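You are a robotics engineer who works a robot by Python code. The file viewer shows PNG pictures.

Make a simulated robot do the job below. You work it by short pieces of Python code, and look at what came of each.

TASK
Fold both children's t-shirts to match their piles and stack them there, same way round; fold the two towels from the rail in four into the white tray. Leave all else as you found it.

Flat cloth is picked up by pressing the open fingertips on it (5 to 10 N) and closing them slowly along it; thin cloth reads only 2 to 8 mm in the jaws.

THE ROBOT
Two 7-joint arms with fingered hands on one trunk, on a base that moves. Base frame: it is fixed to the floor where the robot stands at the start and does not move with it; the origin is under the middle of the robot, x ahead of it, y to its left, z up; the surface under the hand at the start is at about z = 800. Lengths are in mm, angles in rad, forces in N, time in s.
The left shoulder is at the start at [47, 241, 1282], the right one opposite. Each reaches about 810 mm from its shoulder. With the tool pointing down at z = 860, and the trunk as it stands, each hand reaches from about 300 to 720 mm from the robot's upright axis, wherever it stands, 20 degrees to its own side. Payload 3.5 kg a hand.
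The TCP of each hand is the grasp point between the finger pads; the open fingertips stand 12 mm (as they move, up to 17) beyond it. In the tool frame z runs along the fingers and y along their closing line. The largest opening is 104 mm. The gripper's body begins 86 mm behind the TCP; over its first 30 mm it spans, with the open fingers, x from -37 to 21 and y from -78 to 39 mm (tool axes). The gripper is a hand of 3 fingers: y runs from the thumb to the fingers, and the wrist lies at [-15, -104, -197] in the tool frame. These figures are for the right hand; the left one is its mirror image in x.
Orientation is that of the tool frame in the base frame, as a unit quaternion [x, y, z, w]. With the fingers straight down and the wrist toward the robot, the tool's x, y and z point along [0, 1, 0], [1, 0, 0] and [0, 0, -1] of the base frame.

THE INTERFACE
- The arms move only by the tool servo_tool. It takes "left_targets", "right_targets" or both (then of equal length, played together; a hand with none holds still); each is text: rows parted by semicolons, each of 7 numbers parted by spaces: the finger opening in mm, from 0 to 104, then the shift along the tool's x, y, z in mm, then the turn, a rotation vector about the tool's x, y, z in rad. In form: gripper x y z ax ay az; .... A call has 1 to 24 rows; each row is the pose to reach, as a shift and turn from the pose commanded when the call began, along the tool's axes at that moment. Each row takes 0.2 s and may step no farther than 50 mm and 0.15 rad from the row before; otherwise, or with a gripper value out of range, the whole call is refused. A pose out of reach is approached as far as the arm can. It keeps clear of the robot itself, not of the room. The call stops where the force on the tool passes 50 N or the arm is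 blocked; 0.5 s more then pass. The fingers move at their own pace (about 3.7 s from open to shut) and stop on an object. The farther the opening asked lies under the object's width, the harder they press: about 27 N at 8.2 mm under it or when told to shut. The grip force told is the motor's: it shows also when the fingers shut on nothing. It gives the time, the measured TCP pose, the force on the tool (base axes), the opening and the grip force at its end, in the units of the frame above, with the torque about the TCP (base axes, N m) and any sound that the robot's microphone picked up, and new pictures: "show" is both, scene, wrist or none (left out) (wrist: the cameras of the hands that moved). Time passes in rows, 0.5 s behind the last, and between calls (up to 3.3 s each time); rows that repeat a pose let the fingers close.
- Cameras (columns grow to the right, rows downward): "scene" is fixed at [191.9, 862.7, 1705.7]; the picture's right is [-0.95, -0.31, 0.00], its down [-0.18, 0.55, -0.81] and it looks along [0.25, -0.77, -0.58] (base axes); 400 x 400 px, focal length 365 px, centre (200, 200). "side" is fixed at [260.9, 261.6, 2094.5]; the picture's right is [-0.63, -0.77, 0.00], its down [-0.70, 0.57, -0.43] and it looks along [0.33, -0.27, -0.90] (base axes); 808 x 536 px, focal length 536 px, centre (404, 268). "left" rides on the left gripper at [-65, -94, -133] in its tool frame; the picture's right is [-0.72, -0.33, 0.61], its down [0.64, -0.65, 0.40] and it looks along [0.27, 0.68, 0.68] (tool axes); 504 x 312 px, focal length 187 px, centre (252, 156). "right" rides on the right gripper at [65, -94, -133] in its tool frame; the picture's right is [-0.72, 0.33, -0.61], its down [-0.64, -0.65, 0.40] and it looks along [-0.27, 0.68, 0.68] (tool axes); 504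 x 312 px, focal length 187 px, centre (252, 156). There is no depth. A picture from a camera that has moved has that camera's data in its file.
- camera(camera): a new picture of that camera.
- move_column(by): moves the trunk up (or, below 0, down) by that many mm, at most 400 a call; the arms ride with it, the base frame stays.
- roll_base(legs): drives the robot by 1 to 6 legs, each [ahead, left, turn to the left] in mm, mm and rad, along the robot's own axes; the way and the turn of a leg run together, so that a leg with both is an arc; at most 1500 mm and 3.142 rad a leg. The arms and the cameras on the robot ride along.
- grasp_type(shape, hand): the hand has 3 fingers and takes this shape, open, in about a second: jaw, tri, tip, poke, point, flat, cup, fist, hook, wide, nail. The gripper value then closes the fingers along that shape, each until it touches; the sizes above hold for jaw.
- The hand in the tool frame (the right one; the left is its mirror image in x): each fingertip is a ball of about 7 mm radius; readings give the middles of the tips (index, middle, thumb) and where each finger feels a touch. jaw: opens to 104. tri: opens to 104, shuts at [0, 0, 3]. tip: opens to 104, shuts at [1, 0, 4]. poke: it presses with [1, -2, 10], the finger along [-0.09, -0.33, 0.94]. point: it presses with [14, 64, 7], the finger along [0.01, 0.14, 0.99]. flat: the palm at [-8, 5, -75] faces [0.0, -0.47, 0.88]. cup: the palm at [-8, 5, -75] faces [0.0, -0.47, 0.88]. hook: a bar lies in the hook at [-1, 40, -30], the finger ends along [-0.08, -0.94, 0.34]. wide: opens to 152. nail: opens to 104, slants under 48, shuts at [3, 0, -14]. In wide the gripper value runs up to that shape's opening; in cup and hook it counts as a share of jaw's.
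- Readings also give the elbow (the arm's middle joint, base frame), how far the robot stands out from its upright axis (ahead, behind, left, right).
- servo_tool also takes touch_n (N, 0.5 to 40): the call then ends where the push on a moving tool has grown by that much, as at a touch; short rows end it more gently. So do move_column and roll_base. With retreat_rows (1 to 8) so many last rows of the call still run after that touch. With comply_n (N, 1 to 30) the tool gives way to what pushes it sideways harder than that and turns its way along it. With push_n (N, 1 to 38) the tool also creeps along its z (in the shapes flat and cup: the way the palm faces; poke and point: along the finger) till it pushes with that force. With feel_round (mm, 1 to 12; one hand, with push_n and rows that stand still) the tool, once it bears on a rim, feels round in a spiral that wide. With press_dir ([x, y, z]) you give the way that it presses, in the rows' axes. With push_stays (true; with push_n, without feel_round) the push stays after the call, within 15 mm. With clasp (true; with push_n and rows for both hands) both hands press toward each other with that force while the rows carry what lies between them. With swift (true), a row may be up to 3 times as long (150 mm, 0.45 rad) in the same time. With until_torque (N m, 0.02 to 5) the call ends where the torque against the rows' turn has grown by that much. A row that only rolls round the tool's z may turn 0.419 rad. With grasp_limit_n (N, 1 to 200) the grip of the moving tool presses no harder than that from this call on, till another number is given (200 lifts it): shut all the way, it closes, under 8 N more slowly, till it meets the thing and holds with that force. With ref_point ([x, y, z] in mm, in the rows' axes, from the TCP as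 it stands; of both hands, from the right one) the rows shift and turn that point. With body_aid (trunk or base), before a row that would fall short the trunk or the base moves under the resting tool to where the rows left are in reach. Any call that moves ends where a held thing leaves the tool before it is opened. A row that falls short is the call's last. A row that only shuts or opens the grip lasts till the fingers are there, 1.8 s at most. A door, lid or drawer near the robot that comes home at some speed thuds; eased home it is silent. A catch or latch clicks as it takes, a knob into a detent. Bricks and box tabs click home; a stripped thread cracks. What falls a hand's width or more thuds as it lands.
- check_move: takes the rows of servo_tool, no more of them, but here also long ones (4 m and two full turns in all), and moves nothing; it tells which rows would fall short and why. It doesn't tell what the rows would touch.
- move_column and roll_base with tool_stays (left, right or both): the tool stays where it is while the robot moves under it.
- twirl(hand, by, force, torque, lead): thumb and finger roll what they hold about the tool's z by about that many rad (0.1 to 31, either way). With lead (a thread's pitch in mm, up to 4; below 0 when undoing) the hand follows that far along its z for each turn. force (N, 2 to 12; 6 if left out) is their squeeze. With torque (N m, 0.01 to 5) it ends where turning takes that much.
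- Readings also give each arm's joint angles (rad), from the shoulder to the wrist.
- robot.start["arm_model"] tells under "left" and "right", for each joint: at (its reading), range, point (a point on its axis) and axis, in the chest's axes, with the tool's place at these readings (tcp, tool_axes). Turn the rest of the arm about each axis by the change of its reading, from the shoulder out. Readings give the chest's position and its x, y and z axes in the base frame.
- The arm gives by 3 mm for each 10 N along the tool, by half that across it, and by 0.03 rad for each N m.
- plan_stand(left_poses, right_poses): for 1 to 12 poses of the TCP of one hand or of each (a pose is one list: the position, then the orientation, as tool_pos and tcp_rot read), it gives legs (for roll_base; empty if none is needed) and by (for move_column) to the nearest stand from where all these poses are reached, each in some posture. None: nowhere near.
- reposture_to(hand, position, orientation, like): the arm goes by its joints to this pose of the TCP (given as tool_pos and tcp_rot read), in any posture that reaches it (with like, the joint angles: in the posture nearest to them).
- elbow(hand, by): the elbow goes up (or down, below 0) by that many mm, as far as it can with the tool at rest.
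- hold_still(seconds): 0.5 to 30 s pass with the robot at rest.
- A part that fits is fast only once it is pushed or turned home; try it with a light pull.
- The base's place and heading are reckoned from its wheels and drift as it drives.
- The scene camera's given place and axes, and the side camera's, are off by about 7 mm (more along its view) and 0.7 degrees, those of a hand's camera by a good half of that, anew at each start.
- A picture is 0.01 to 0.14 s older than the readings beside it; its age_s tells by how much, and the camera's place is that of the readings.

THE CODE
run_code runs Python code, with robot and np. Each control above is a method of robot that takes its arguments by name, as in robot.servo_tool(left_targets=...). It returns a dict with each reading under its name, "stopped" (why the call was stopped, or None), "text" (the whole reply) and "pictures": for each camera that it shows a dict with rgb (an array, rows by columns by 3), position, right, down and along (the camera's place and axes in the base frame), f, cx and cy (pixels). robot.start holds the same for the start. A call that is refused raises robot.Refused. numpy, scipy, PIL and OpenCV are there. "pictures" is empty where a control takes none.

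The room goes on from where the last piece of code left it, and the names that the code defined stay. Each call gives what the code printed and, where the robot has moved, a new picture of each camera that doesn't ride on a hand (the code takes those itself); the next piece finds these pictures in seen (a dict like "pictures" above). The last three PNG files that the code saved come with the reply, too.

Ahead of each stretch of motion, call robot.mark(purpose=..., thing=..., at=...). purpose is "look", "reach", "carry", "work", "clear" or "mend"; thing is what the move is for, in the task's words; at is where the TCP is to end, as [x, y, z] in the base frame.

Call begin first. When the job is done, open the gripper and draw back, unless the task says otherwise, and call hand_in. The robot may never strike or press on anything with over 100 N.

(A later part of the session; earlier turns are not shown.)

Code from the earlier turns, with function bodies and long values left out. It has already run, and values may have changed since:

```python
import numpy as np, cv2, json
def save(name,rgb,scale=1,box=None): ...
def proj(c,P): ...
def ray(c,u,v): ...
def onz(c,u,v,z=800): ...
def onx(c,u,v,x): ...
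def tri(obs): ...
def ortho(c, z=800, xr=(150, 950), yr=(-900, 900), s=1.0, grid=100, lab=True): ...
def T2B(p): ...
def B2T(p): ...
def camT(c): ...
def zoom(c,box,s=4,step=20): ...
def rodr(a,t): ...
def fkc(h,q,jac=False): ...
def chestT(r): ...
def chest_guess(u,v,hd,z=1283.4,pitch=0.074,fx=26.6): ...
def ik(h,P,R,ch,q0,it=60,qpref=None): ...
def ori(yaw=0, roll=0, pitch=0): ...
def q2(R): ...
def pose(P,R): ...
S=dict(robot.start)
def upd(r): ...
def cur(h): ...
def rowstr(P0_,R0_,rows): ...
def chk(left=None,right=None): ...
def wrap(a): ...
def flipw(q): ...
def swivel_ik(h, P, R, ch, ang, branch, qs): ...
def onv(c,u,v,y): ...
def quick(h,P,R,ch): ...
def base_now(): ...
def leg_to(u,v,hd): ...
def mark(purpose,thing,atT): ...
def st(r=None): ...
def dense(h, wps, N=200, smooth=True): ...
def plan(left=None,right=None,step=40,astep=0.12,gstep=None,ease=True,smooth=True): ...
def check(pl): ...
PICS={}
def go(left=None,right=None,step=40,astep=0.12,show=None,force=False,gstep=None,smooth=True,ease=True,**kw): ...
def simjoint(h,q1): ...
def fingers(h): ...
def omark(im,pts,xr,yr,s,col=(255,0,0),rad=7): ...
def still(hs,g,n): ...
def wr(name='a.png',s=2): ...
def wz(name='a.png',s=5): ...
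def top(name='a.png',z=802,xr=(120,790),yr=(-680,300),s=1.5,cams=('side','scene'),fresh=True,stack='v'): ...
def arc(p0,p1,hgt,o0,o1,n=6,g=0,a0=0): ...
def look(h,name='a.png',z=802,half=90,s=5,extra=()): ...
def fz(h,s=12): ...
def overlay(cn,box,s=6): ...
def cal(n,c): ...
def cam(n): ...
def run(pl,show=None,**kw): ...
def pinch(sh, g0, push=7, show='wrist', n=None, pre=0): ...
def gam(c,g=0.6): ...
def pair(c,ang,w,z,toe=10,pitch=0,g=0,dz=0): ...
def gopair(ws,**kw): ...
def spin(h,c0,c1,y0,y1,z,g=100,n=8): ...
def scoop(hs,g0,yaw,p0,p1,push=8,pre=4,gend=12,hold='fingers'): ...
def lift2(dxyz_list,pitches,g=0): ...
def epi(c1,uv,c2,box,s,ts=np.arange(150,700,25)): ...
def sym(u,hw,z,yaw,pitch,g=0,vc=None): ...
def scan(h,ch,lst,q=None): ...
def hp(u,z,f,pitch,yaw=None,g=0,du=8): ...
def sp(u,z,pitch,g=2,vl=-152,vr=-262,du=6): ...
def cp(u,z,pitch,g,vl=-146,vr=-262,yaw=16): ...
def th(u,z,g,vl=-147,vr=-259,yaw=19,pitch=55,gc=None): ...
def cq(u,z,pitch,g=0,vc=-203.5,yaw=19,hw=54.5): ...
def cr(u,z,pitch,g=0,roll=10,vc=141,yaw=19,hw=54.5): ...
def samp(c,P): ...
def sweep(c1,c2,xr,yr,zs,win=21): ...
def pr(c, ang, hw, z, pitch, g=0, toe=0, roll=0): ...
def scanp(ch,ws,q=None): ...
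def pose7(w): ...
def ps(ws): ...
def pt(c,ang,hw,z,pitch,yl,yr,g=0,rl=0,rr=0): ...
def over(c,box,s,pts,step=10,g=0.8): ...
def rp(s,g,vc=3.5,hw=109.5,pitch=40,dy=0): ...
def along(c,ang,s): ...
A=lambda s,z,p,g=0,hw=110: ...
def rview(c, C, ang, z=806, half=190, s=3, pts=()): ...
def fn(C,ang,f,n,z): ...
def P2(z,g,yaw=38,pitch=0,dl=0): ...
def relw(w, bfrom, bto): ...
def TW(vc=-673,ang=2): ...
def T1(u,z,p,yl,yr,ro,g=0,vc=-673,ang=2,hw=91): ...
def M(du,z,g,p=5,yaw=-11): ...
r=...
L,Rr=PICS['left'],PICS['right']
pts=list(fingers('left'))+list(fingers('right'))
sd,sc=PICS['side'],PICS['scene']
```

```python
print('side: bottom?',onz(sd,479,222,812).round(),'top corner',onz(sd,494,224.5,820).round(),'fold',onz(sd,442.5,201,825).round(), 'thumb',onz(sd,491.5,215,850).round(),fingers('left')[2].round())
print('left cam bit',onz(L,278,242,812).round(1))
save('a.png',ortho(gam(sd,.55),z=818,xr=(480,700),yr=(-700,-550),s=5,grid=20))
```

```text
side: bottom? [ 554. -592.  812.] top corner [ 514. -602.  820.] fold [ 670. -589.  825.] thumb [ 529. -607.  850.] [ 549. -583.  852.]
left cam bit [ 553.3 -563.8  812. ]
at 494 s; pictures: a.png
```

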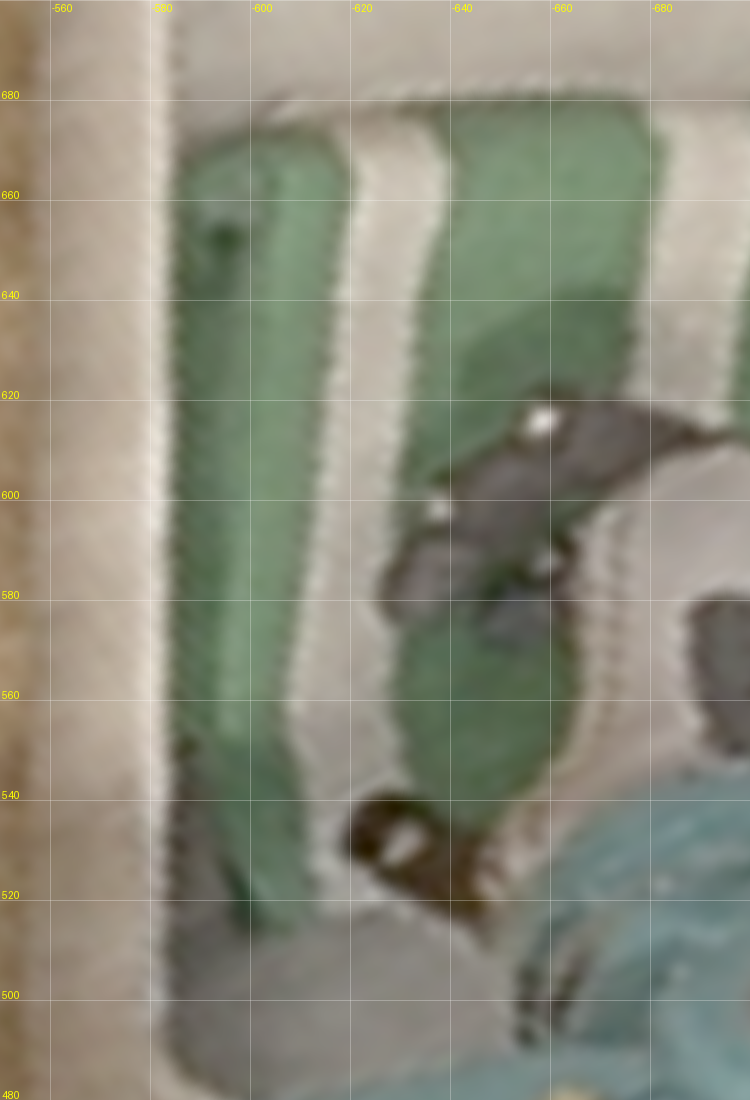

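```python
w=(35,[566,-602,828],ori(-15,0,10))
cl=np.array(w[1])+w[2]@np.array([-65,-94,-133]); P,R=cur('right'); crr=P+R@np.array([65,-94,-133]); print(cl.round(),crr.round(),np.linalg.norm(cl-crr).round())
assert np.linalg.norm(cl-crr)>50
mark('mend','green towel',[566,-602,828])
r=go(left=[(35,[565,-601,842],ori(-15,0,9)),w],step=9)
st(r)
P,R=cur('left'); n=7; k=16
rows=[(35,P,R)]*3+[(35*(1-i/n),P+np.array([R[0,1],R[1,1],0])*k*i/n,R) for i in range(1,n+1)]; rows+=[rows[-1]]*2
r=run({'left':rows},show='wrist',push_n=8,grasp_limit_n=14)
st(r); print(S['left_fingertips'],S['right_fingertips'])
wr('c.png')
```

```text
[ 437. -635.  943.] [ 497. -674.  984.] 82.0
stopped: None | t 495.3 | []
  left [ 566.  -602.4  828.3] z [ 0.16 -0.04 -0.99] y [ 0.95 -0.26  0.17] open 33.7 gf 0.1 F [-0.3  0.5  2.9] q [ 1.6  -0.13 -1.52  0.9   0.6  -1.17  1.26] elb [ 348. -290. 1030.]
  right [ 592.2 -757.8  862.5] z [ 0.12 -0.02 -0.99] y [ 0.97 -0.19  0.12] open 4.6 gf 27.0 F [-0.3  0.5 -0.4] q [ 1.34  0.22 -0.52  0.95  0.47 -1.16  0.18] elb [ 194. -729.  976.]
stopped: None | t 498.2 | []
  left [ 582.  -606.5  825.4] z [ 0.17 -0.04 -0.99] y [ 0.95 -0.26  0.17] open 10.6 gf 13.6 F [-1.6  1.3  7.6] q [ 1.6  -0.18 -1.51  0.74  0.61 -1.09  1.2 ] elb [ 338. -304. 1030.]
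  right [ 591.8 -757.7  862.8] z [ 0.12 -0.02 -0.99] y [ 0.97 -0.19  0.12] open 4.6 gf 26.5 F [-0.   0.3 -0.2] q [ 1.34  0.22 -0.52  0.95  0.47 -1.16  0.18] elb [ 194. -729.  976.]
[[-6.0, 9.2, 3.2], [11.5, 9.8, 3.3], [-1.6, -7.8, 0.9]] [[4.9, 8.8, 3.9], [-11.4, 9.0, 3.2], [1.2, -6.0, 0.9]]
at 498 s; pictures: scene, side, c.png
```

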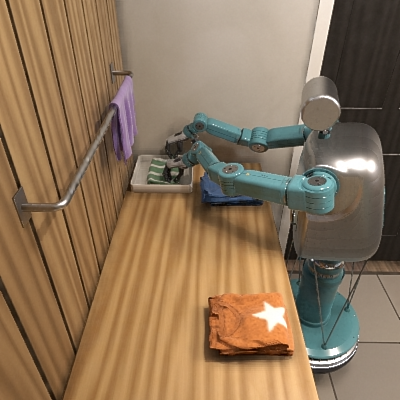

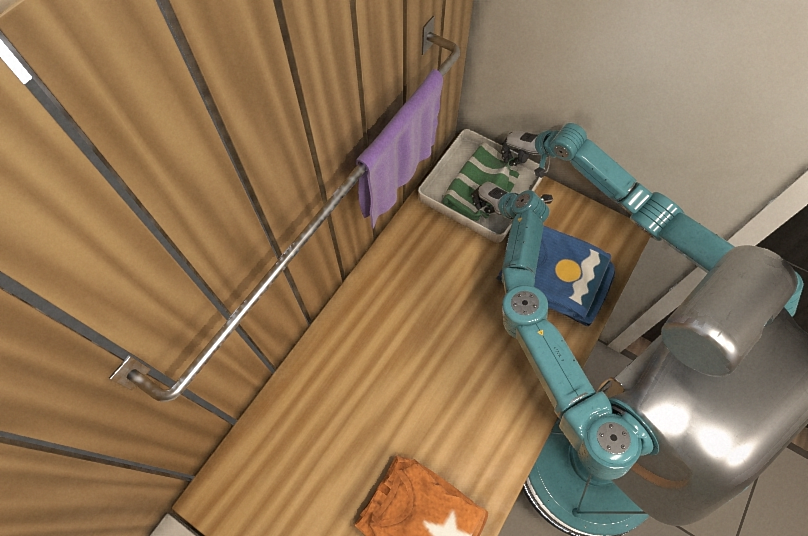

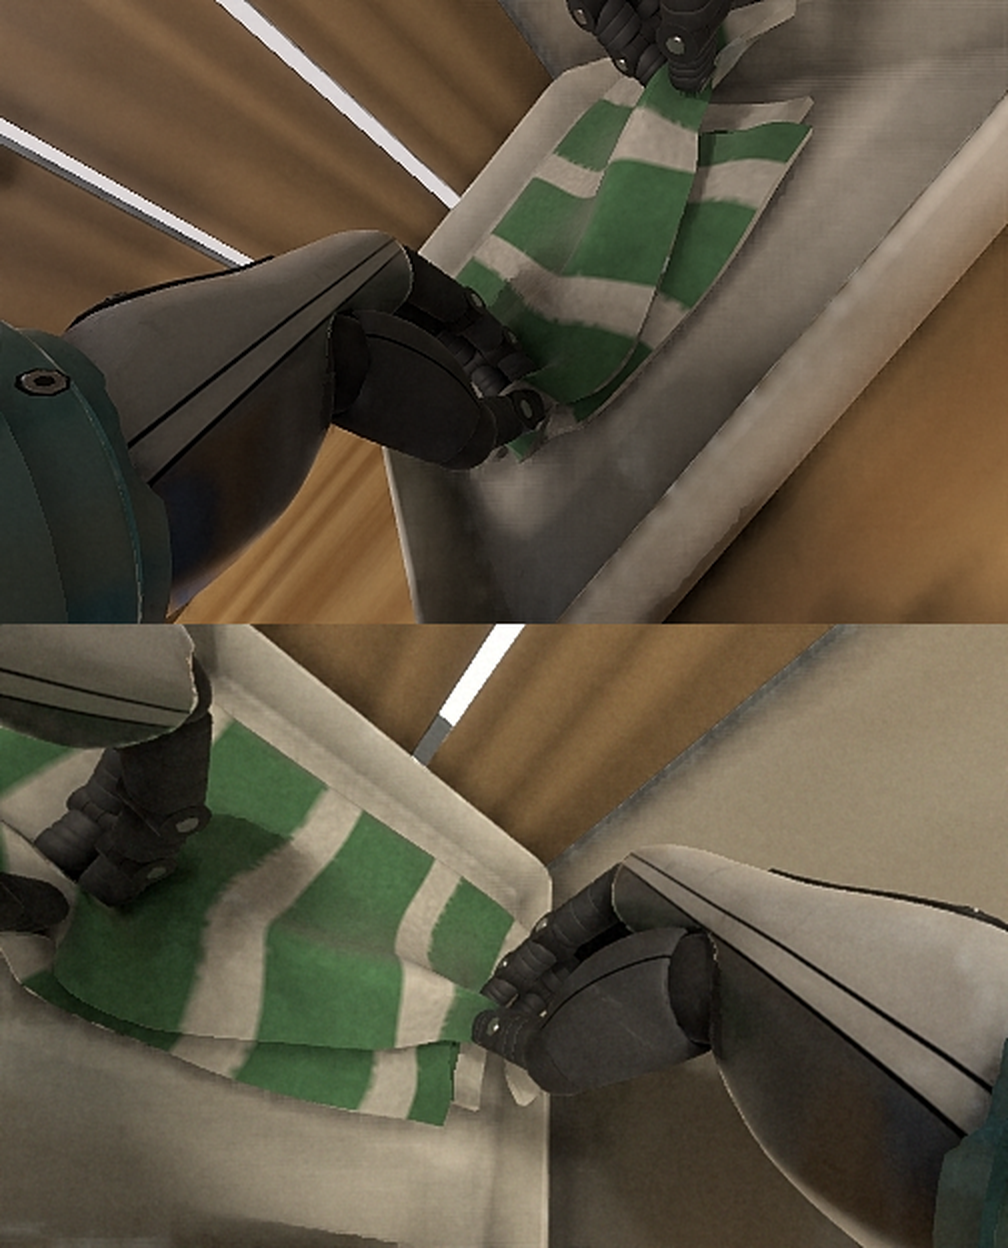

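```python
mark('mend','green towel',[608,-678,842])
r=go(left=[(0,[584,-605,846],ori(-15,0,10)),(0,[600,-601,868],ori(-14,0,13)),(0,[622,-598,872],ori(-13,0,17))],right=[(0,[593,-757,864],ori(-11,0,8)),(0,[598,-757,868],ori(-11,0,10)),(0,[606,-757,868],ori(-11,0,13))],step=10,show='wrist')
st(r); print(S['left_fingertips'],S['right_fingertips'])
L,Rr=PICS['left'],PICS['right']
pts=list(fingers('left'))+list(fingers('right'))
save('a.png',np.hstack([rview(gam(c,.6),(590,-670),0,z=816,half=150,s=2.6,pts=pts) for c in(L,Rr)]))
wr('c.png')
```

```text
stopped: None | t 500.4 | []
  left [ 621.8 -597.9  868.4] z [ 0.28 -0.07 -0.96] y [ 0.93 -0.21  0.29] open 9.6 gf 14.1 F [-0.2 -0.2  1.2] q [ 1.65 -0.16 -1.49  0.73  0.53 -1.07  1.23] elb [ 346. -298. 1045.]
  right [ 606.7 -757.7  867.8] z [ 0.21 -0.04 -0.98] y [ 0.96 -0.19  0.22] open 4.6 gf 26.9 F [-0.2  0.5 -0.4] q [ 1.31  0.22 -0.52  0.98  0.43 -1.06  0.2 ] elb [ 191. -728.  968.]
[[-4.6, 10.1, 3.0], [11.5, 9.8, 3.3], [-1.4, -6.5, 1.1]] [[4.9, 8.8, 3.9], [-11.4, 9.0, 3.2], [1.2, -6.0, 0.9]]
at 501 s; pictures: scene, side, a.png, c.png
```

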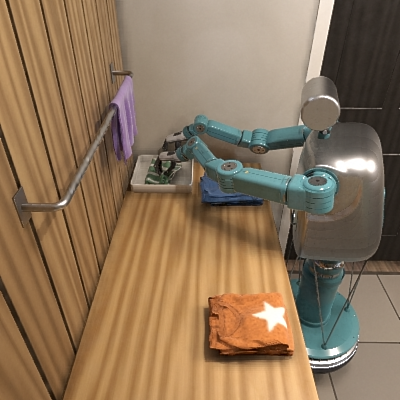

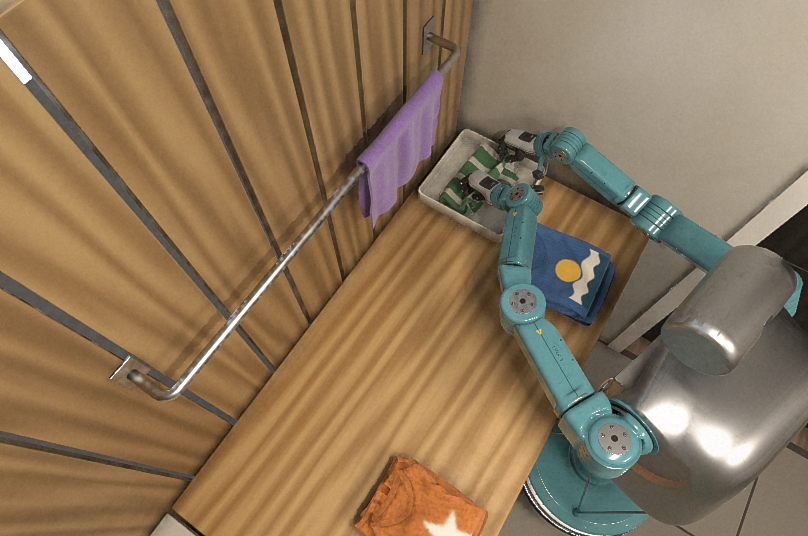

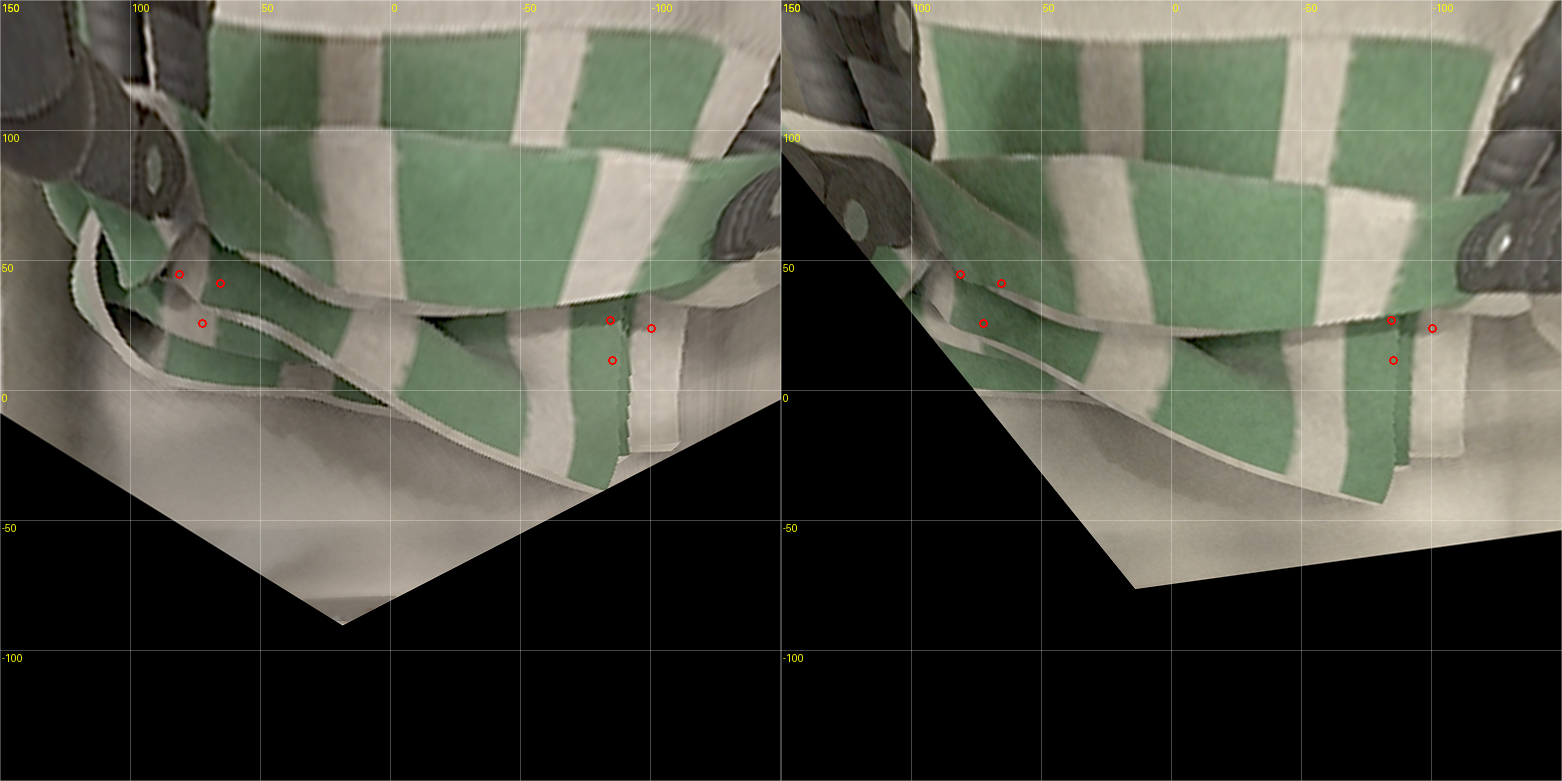

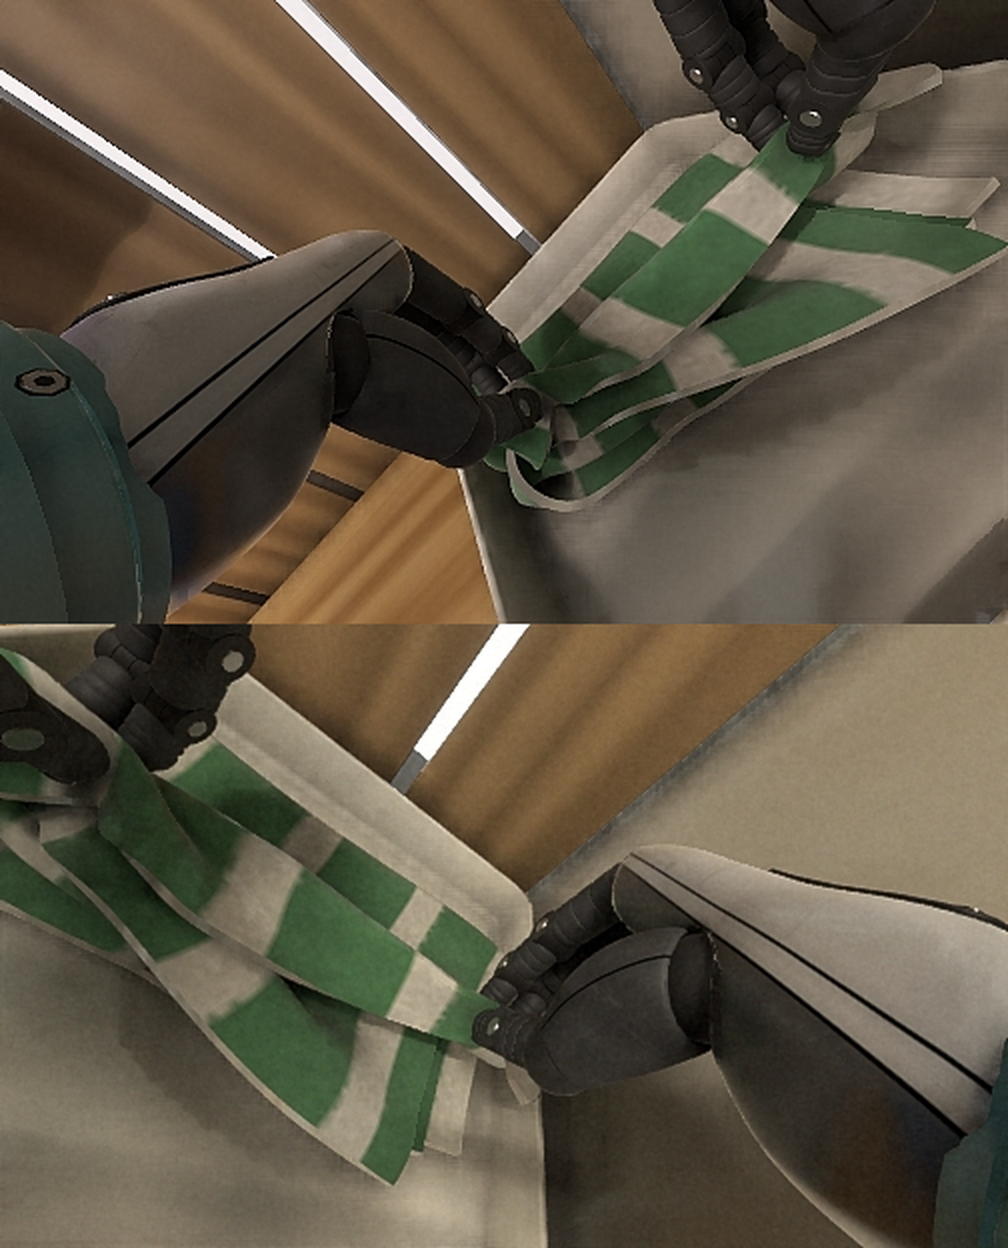

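```python
def tl(u,v,z,g,p,yaw=-12,gc=None):
    R=ori(yaw,0,p); return (g if gc is None else gc,np.array([u,v,z])-R@np.array([-1,-(g/2+7),1.3]),R)
mark('mend','green towel',[590,-678,835])
r=go(left=[tl(590,-598,852,0,20),tl(572,-597,832,0,24),tl(571,-597,824,0,25)],right=[(0,[605,-757,856],ori(-11,0,12)),(0,[602,-757,843],ori(-11,0,12)),(0,[601,-757,839],ori(-11,0,12))],step=9,show='wrist')
st(r); print(fingers('left').round(1))
wr('c.png')
```

```text
stopped: None | t 502.7 | []
  left [ 577.6 -597.1  828.6] z [ 0.42 -0.09 -0.9 ] y [ 0.88 -0.19  0.43] open 9.5 gf 14.1 F [ 0.7 -0.7  3.4] q [ 1.56 -0.08 -1.64  1.06  0.26 -1.23  1.57] elb [ 351. -276. 1013.]
  right [ 601.  -756.9  839.1] z [ 0.21 -0.04 -0.98] y [ 0.96 -0.18  0.21] open 4.6 gf 27.1 F [0.2 0.2 0.7] q [ 1.26  0.22 -0.52  0.99  0.41 -1.02  0.21] elb [ 183. -727.  953.]
[[ 586.8 -603.8  830.2]
 [ 590.  -588.   829.8]
 [ 572.  -597.3  824.8]]
at 503 s; pictures: scene, side, c.png
```

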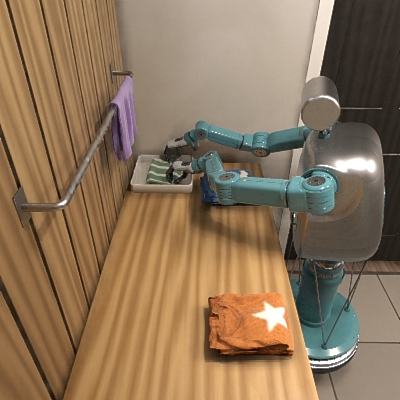

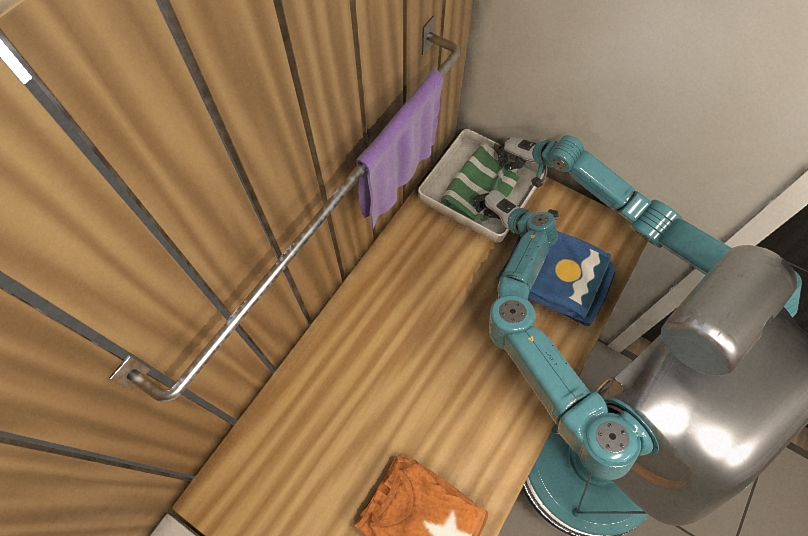

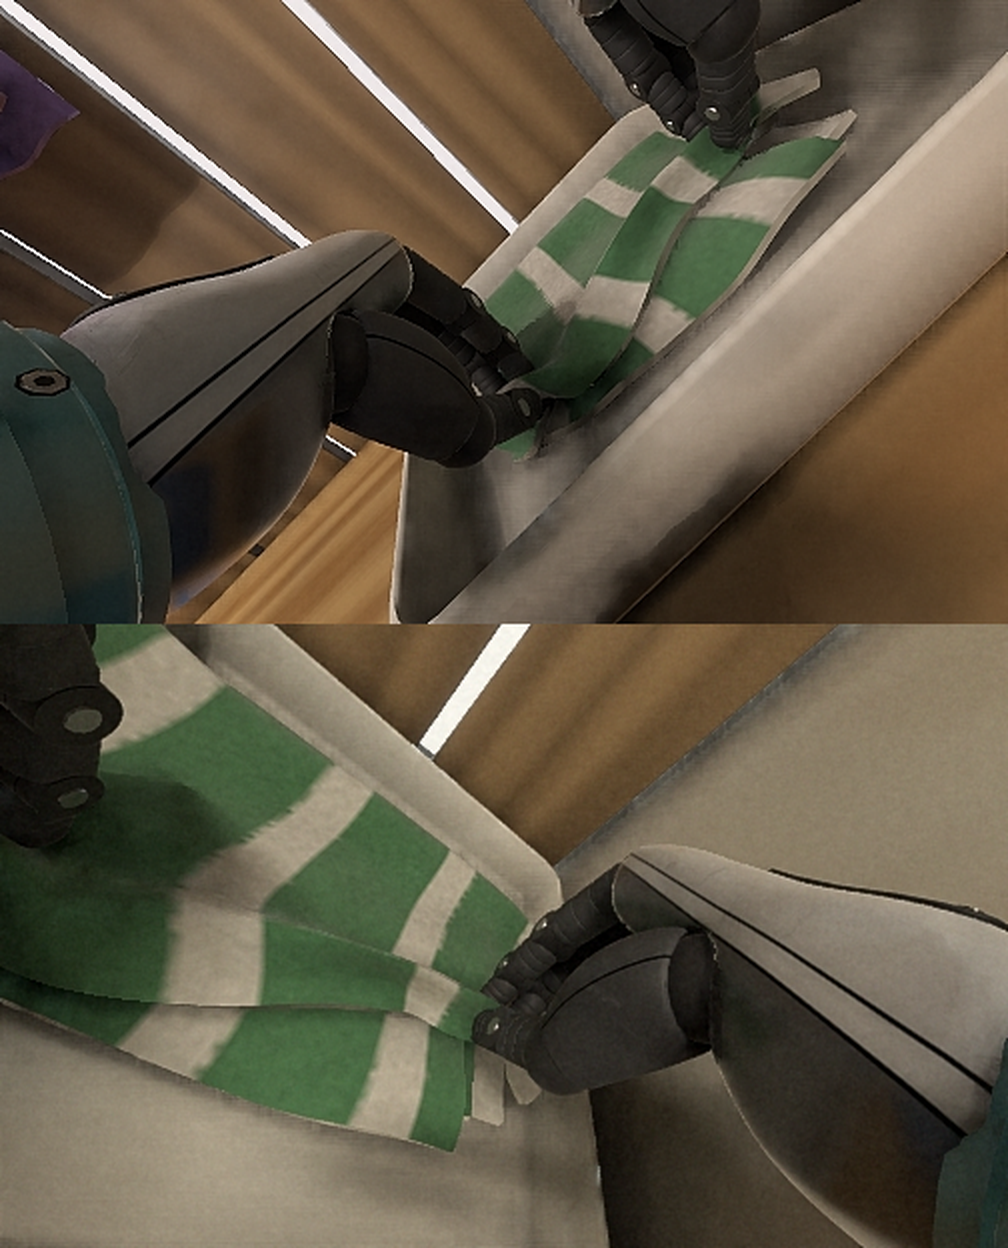

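```python
r=go(left=[tl(572,-597,823,12,25),tl(572,-597,823,30,25),tl(572,-597,823,64,28)],right=[(12,[602,-757,840],ori(-11,0,11)),(28,[603,-757,844],ori(-11,0,9)),(44,[606,-757,868],ori(-11,0,8))],step=9,gstep=5,show='wrist',ease=False)
st(r); print(fingers('left').round(1))
L,Rr=PICS['left'],PICS['right']
pts=list(fingers('left'))+list(fingers('right'))
for n in ['side','scene']: cam(n)
save('a.png',np.hstack([rview(gam(c,.6),(590,-670),0,z=816,half=150,s=2.6,pts=pts) for c in(L,Rr)]))
save('b.png',np.hstack([over(PICS['side'],(410,100,580,260),4.5,[],20),over(PICS['scene'],(120,110,210,200),8,[],20)]))
wr('c.png')
```

```text
stopped: None | t 505.7 | []
  left [ 604.6 -602.8  843.6] z [ 0.46 -0.09 -0.88] y [ 0.86 -0.19  0.47] open 69.2 gf 0.3 F [ 0.5 -0.2  5. ] q [ 1.57 -0.12 -1.62  0.93  0.24 -1.14  1.54] elb [ 347. -286. 1018.]
  right [ 606.  -757.1  867.4] z [ 0.14 -0.02 -0.99] y [ 0.97 -0.19  0.14] open 42.2 gf 0.2 F [-0.1 -0.1 -0.6] q [ 1.38  0.18 -0.52  0.86  0.46 -1.1   0.16] elb [ 203. -721.  986.]
[[ 637.5 -616.   858.1]
 [ 642.5 -599.1  858.4]
 [ 567.1 -594.7  819.5]]
at 506 s; pictures: scene, side, a.png, b.png, c.png
```

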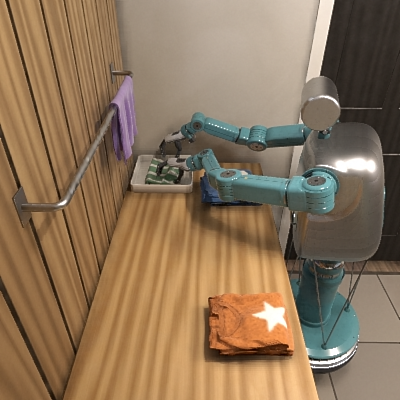

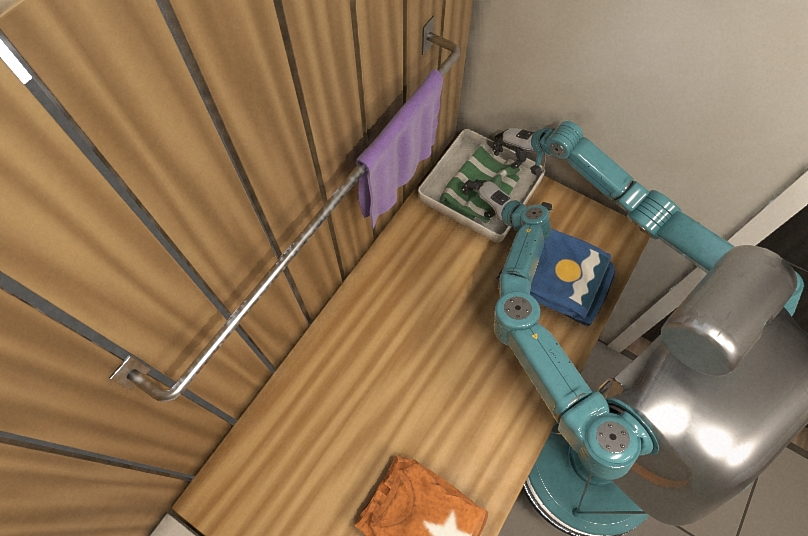

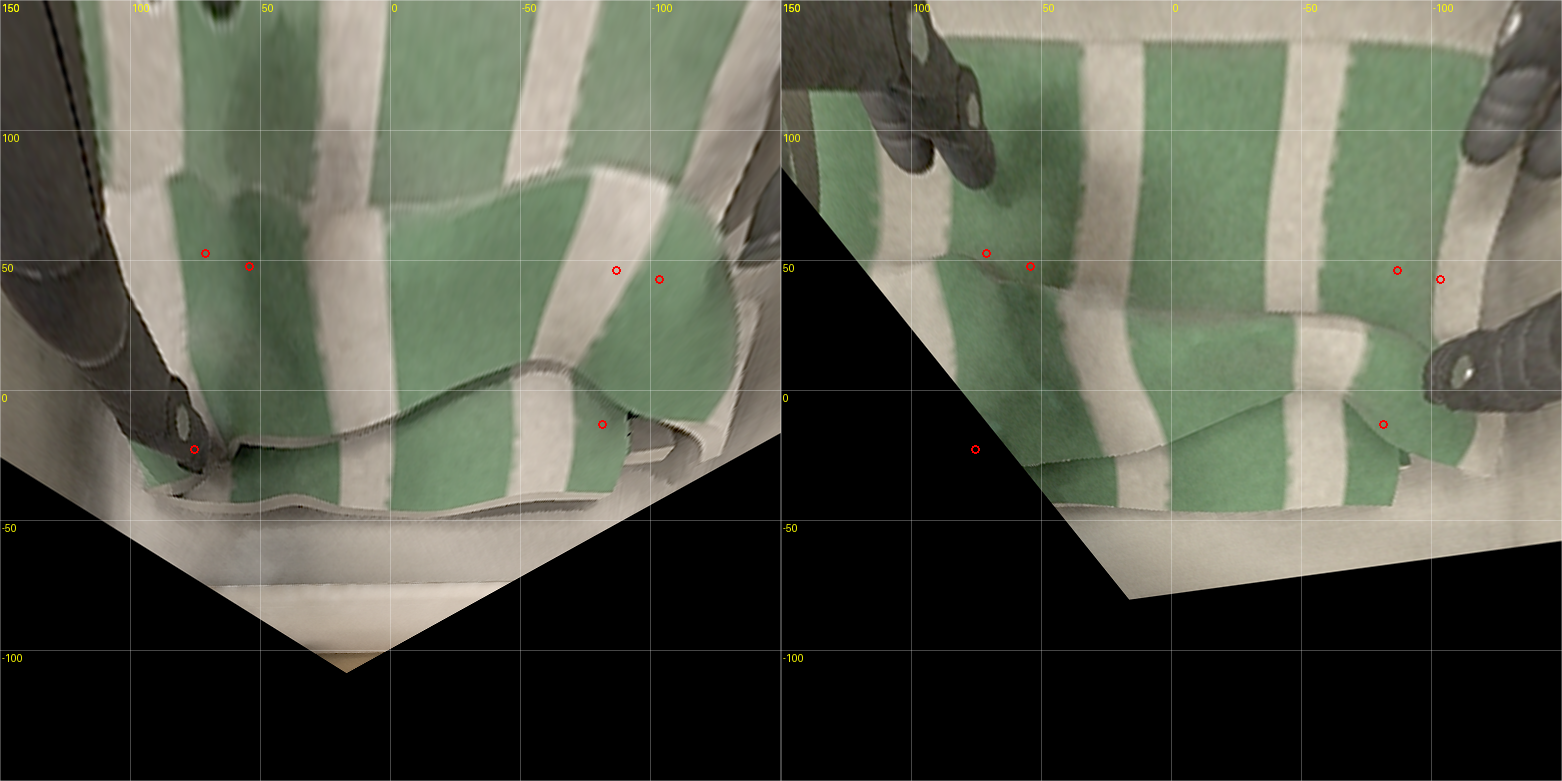

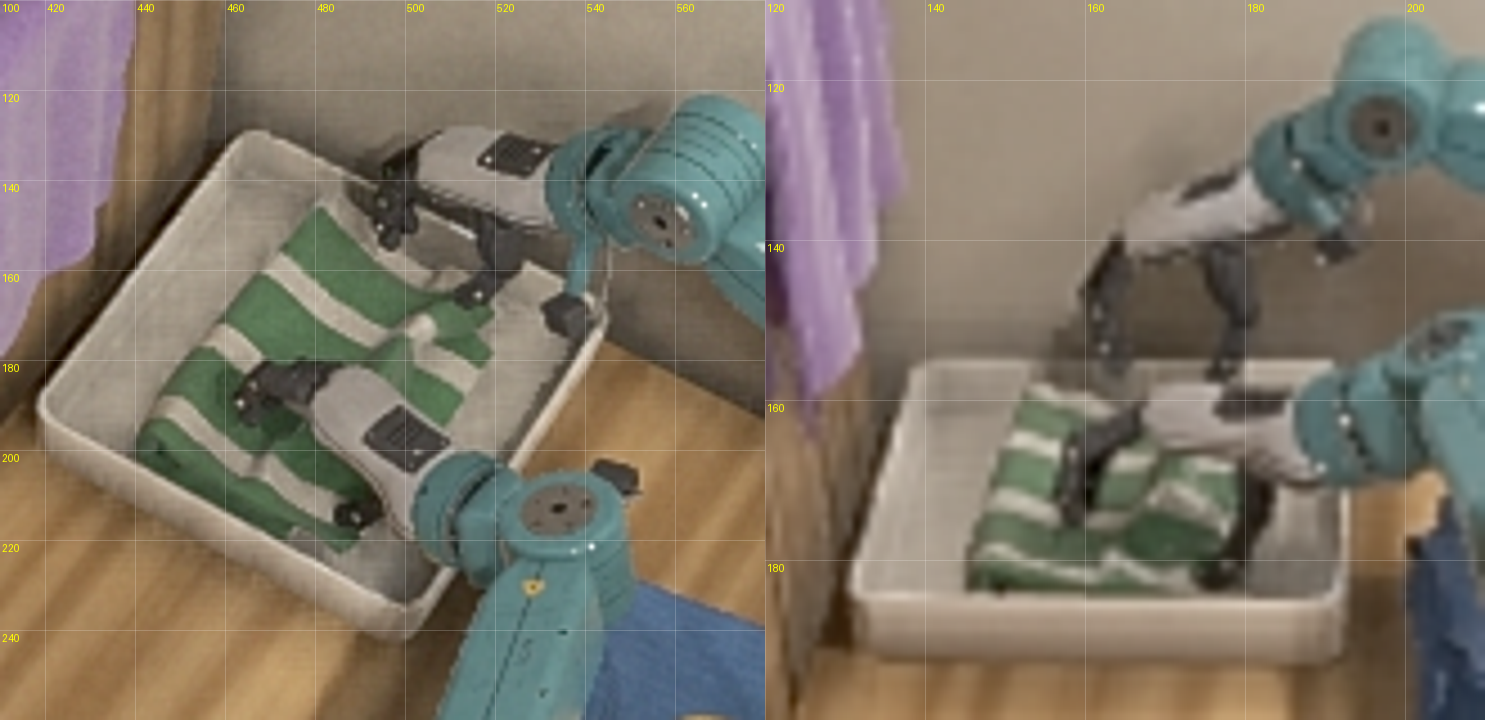

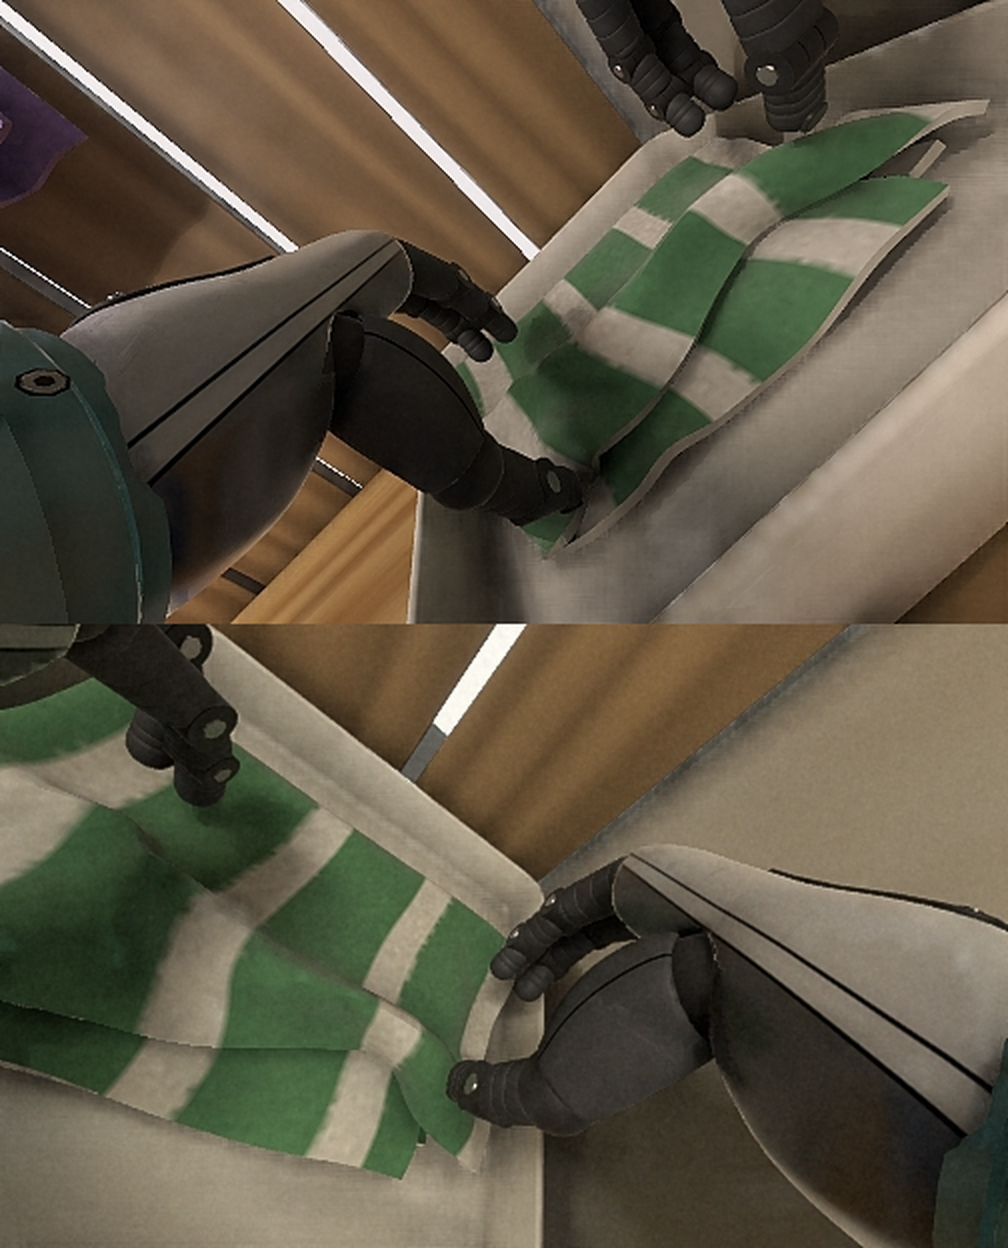

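```python
r=go(left=[tl(569,-596,836,60,27,yaw=-13),tl(585,-600,868,50,20,yaw=-18)],step=14,gstep=5,show='wrist')
st(r); print(fingers('left').round(1))
L,Rr=PICS['left'],PICS['right']
pts=list(fingers('left'))+list(fingers('right'))
for n in ['side','scene']: cam(n)
save('a.png',np.hstack([rview(gam(c,.6),(590,-670),0,z=820,half=150,s=2.6,pts=pts) for c in(L,Rr)]))
save('b.png',np.hstack([over(PICS['side'],(410,100,580,260),4.5,[],20),over(PICS['scene'],(120,110,210,200),8,[],20)]))
wr('c.png')
```

```text
stopped: None | t 507.2 | []
  left [ 613.9 -608.1  878. ] z [ 0.32 -0.11 -0.94] y [ 0.89 -0.29  0.34] open 49.2 gf 0.1 F [ 0.1 -0.4  0.8] q [ 1.66 -0.1  -1.51  0.87  0.49 -1.04  1.25] elb [ 354. -283. 1044.]
  right [ 606.1 -757.2  867.3] z [ 0.14 -0.02 -0.99] y [ 0.97 -0.19  0.14] open 42.6 gf 0.1 F [ 0.3  0.1 -0.8] q [ 1.38  0.18 -0.52  0.86  0.46 -1.1   0.16] elb [ 202. -721.  986.]
[[ 642.2 -623.5  885.4]
 [ 647.4 -607.6  885.3]
 [ 586.4 -599.2  864.6]]
at 507 s; pictures: scene, side, a.png, b.png, c.png
```

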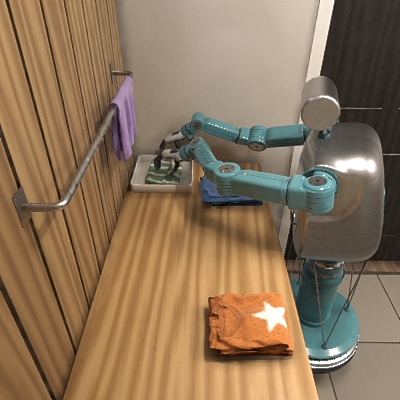

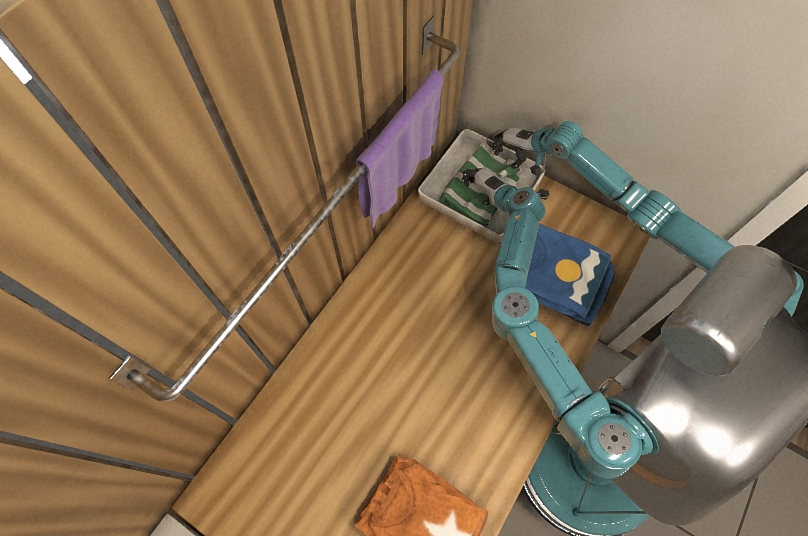

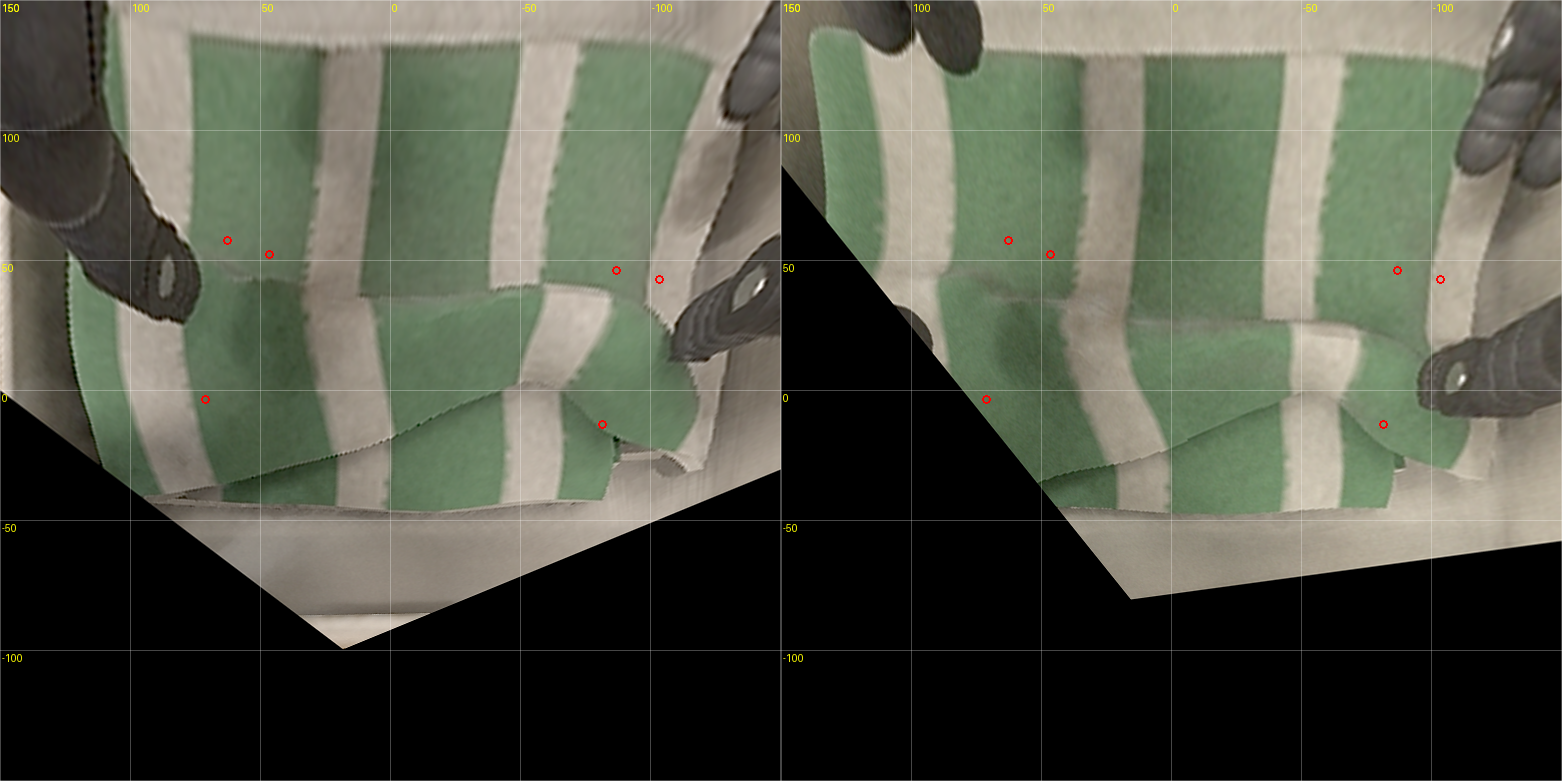

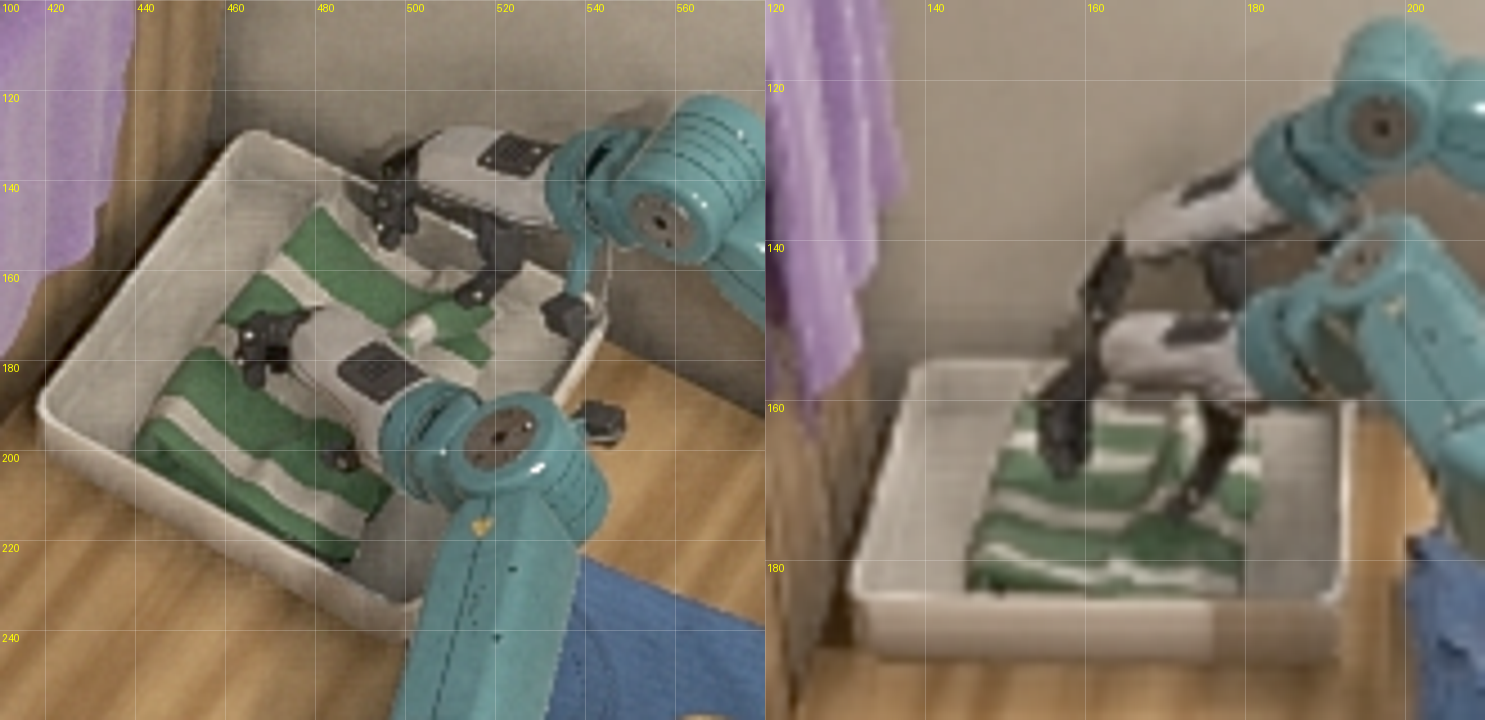

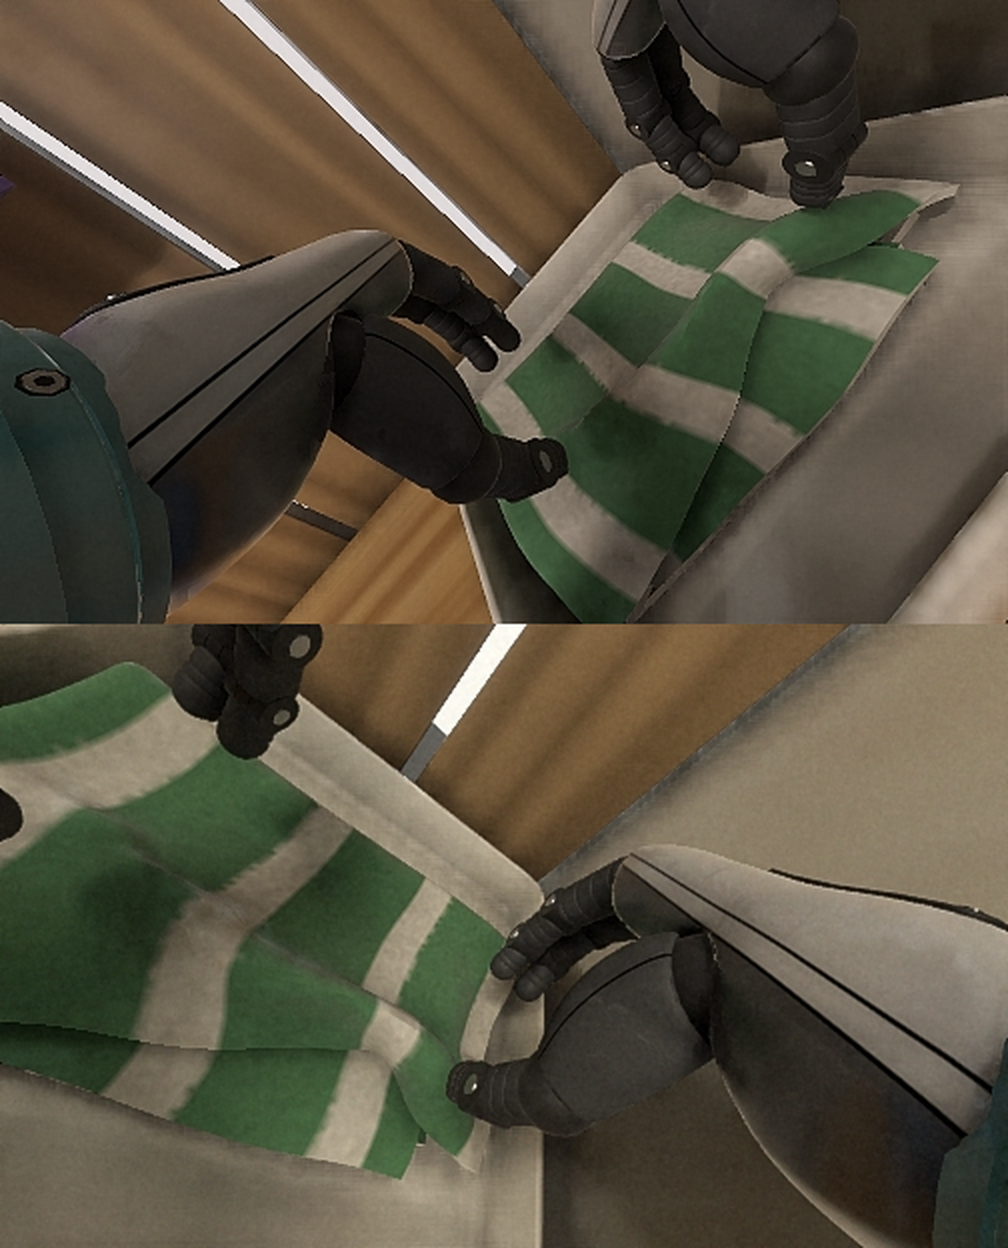

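```python
mark('mend','green towel',[568,-728,860])
r=go(left=[(50,[606,-590,920],ori(-17,0,18)),(50,[598,-545,975],ori(-15,0,16)),(50,[595,-530,990],ori(-14,0,16))],right=[(42,[600,-750,872],ori(-11,0,8)),(40,[591,-730,866],ori(-11,0,6)),(38,[590,-728,846],ori(-11,0,6))],step=25)
pl={'right':[(g,)+cur('right') for g in (32,26,20,14,8,0,0,0)]}
r=run(pl,show='wrist',grasp_limit_n=10)
st(r); print(S['right_fingertips'])
wr('c.png')
```

```text
stopped: None | t 512.4 | []
  left [ 594.3 -530.4  990. ] z [ 0.27 -0.07 -0.96] y [ 0.93 -0.23  0.28] open 49.5 gf 0.2 F [ 0.3 -0.4  0.9] q [ 1.85  0.17 -1.42  1.31  0.7  -1.38  1.22] elb [ 385. -208. 1105.]
  right [ 590.1 -728.3  846.2] z [ 0.1  -0.02 -0.99] y [ 0.98 -0.19  0.11] open 8.1 gf 10.6 F [ 0.2  0.2 -0.1] q [ 1.29  0.18 -0.54  1.    0.41 -1.17  0.25] elb [ 193. -717.  962.]
[[6.8, 9.6, 5.0], [-11.0, 11.1, 2.2], [1.2, -8.8, 2.4]]
at 512 s; pictures: scene, side, c.png
```

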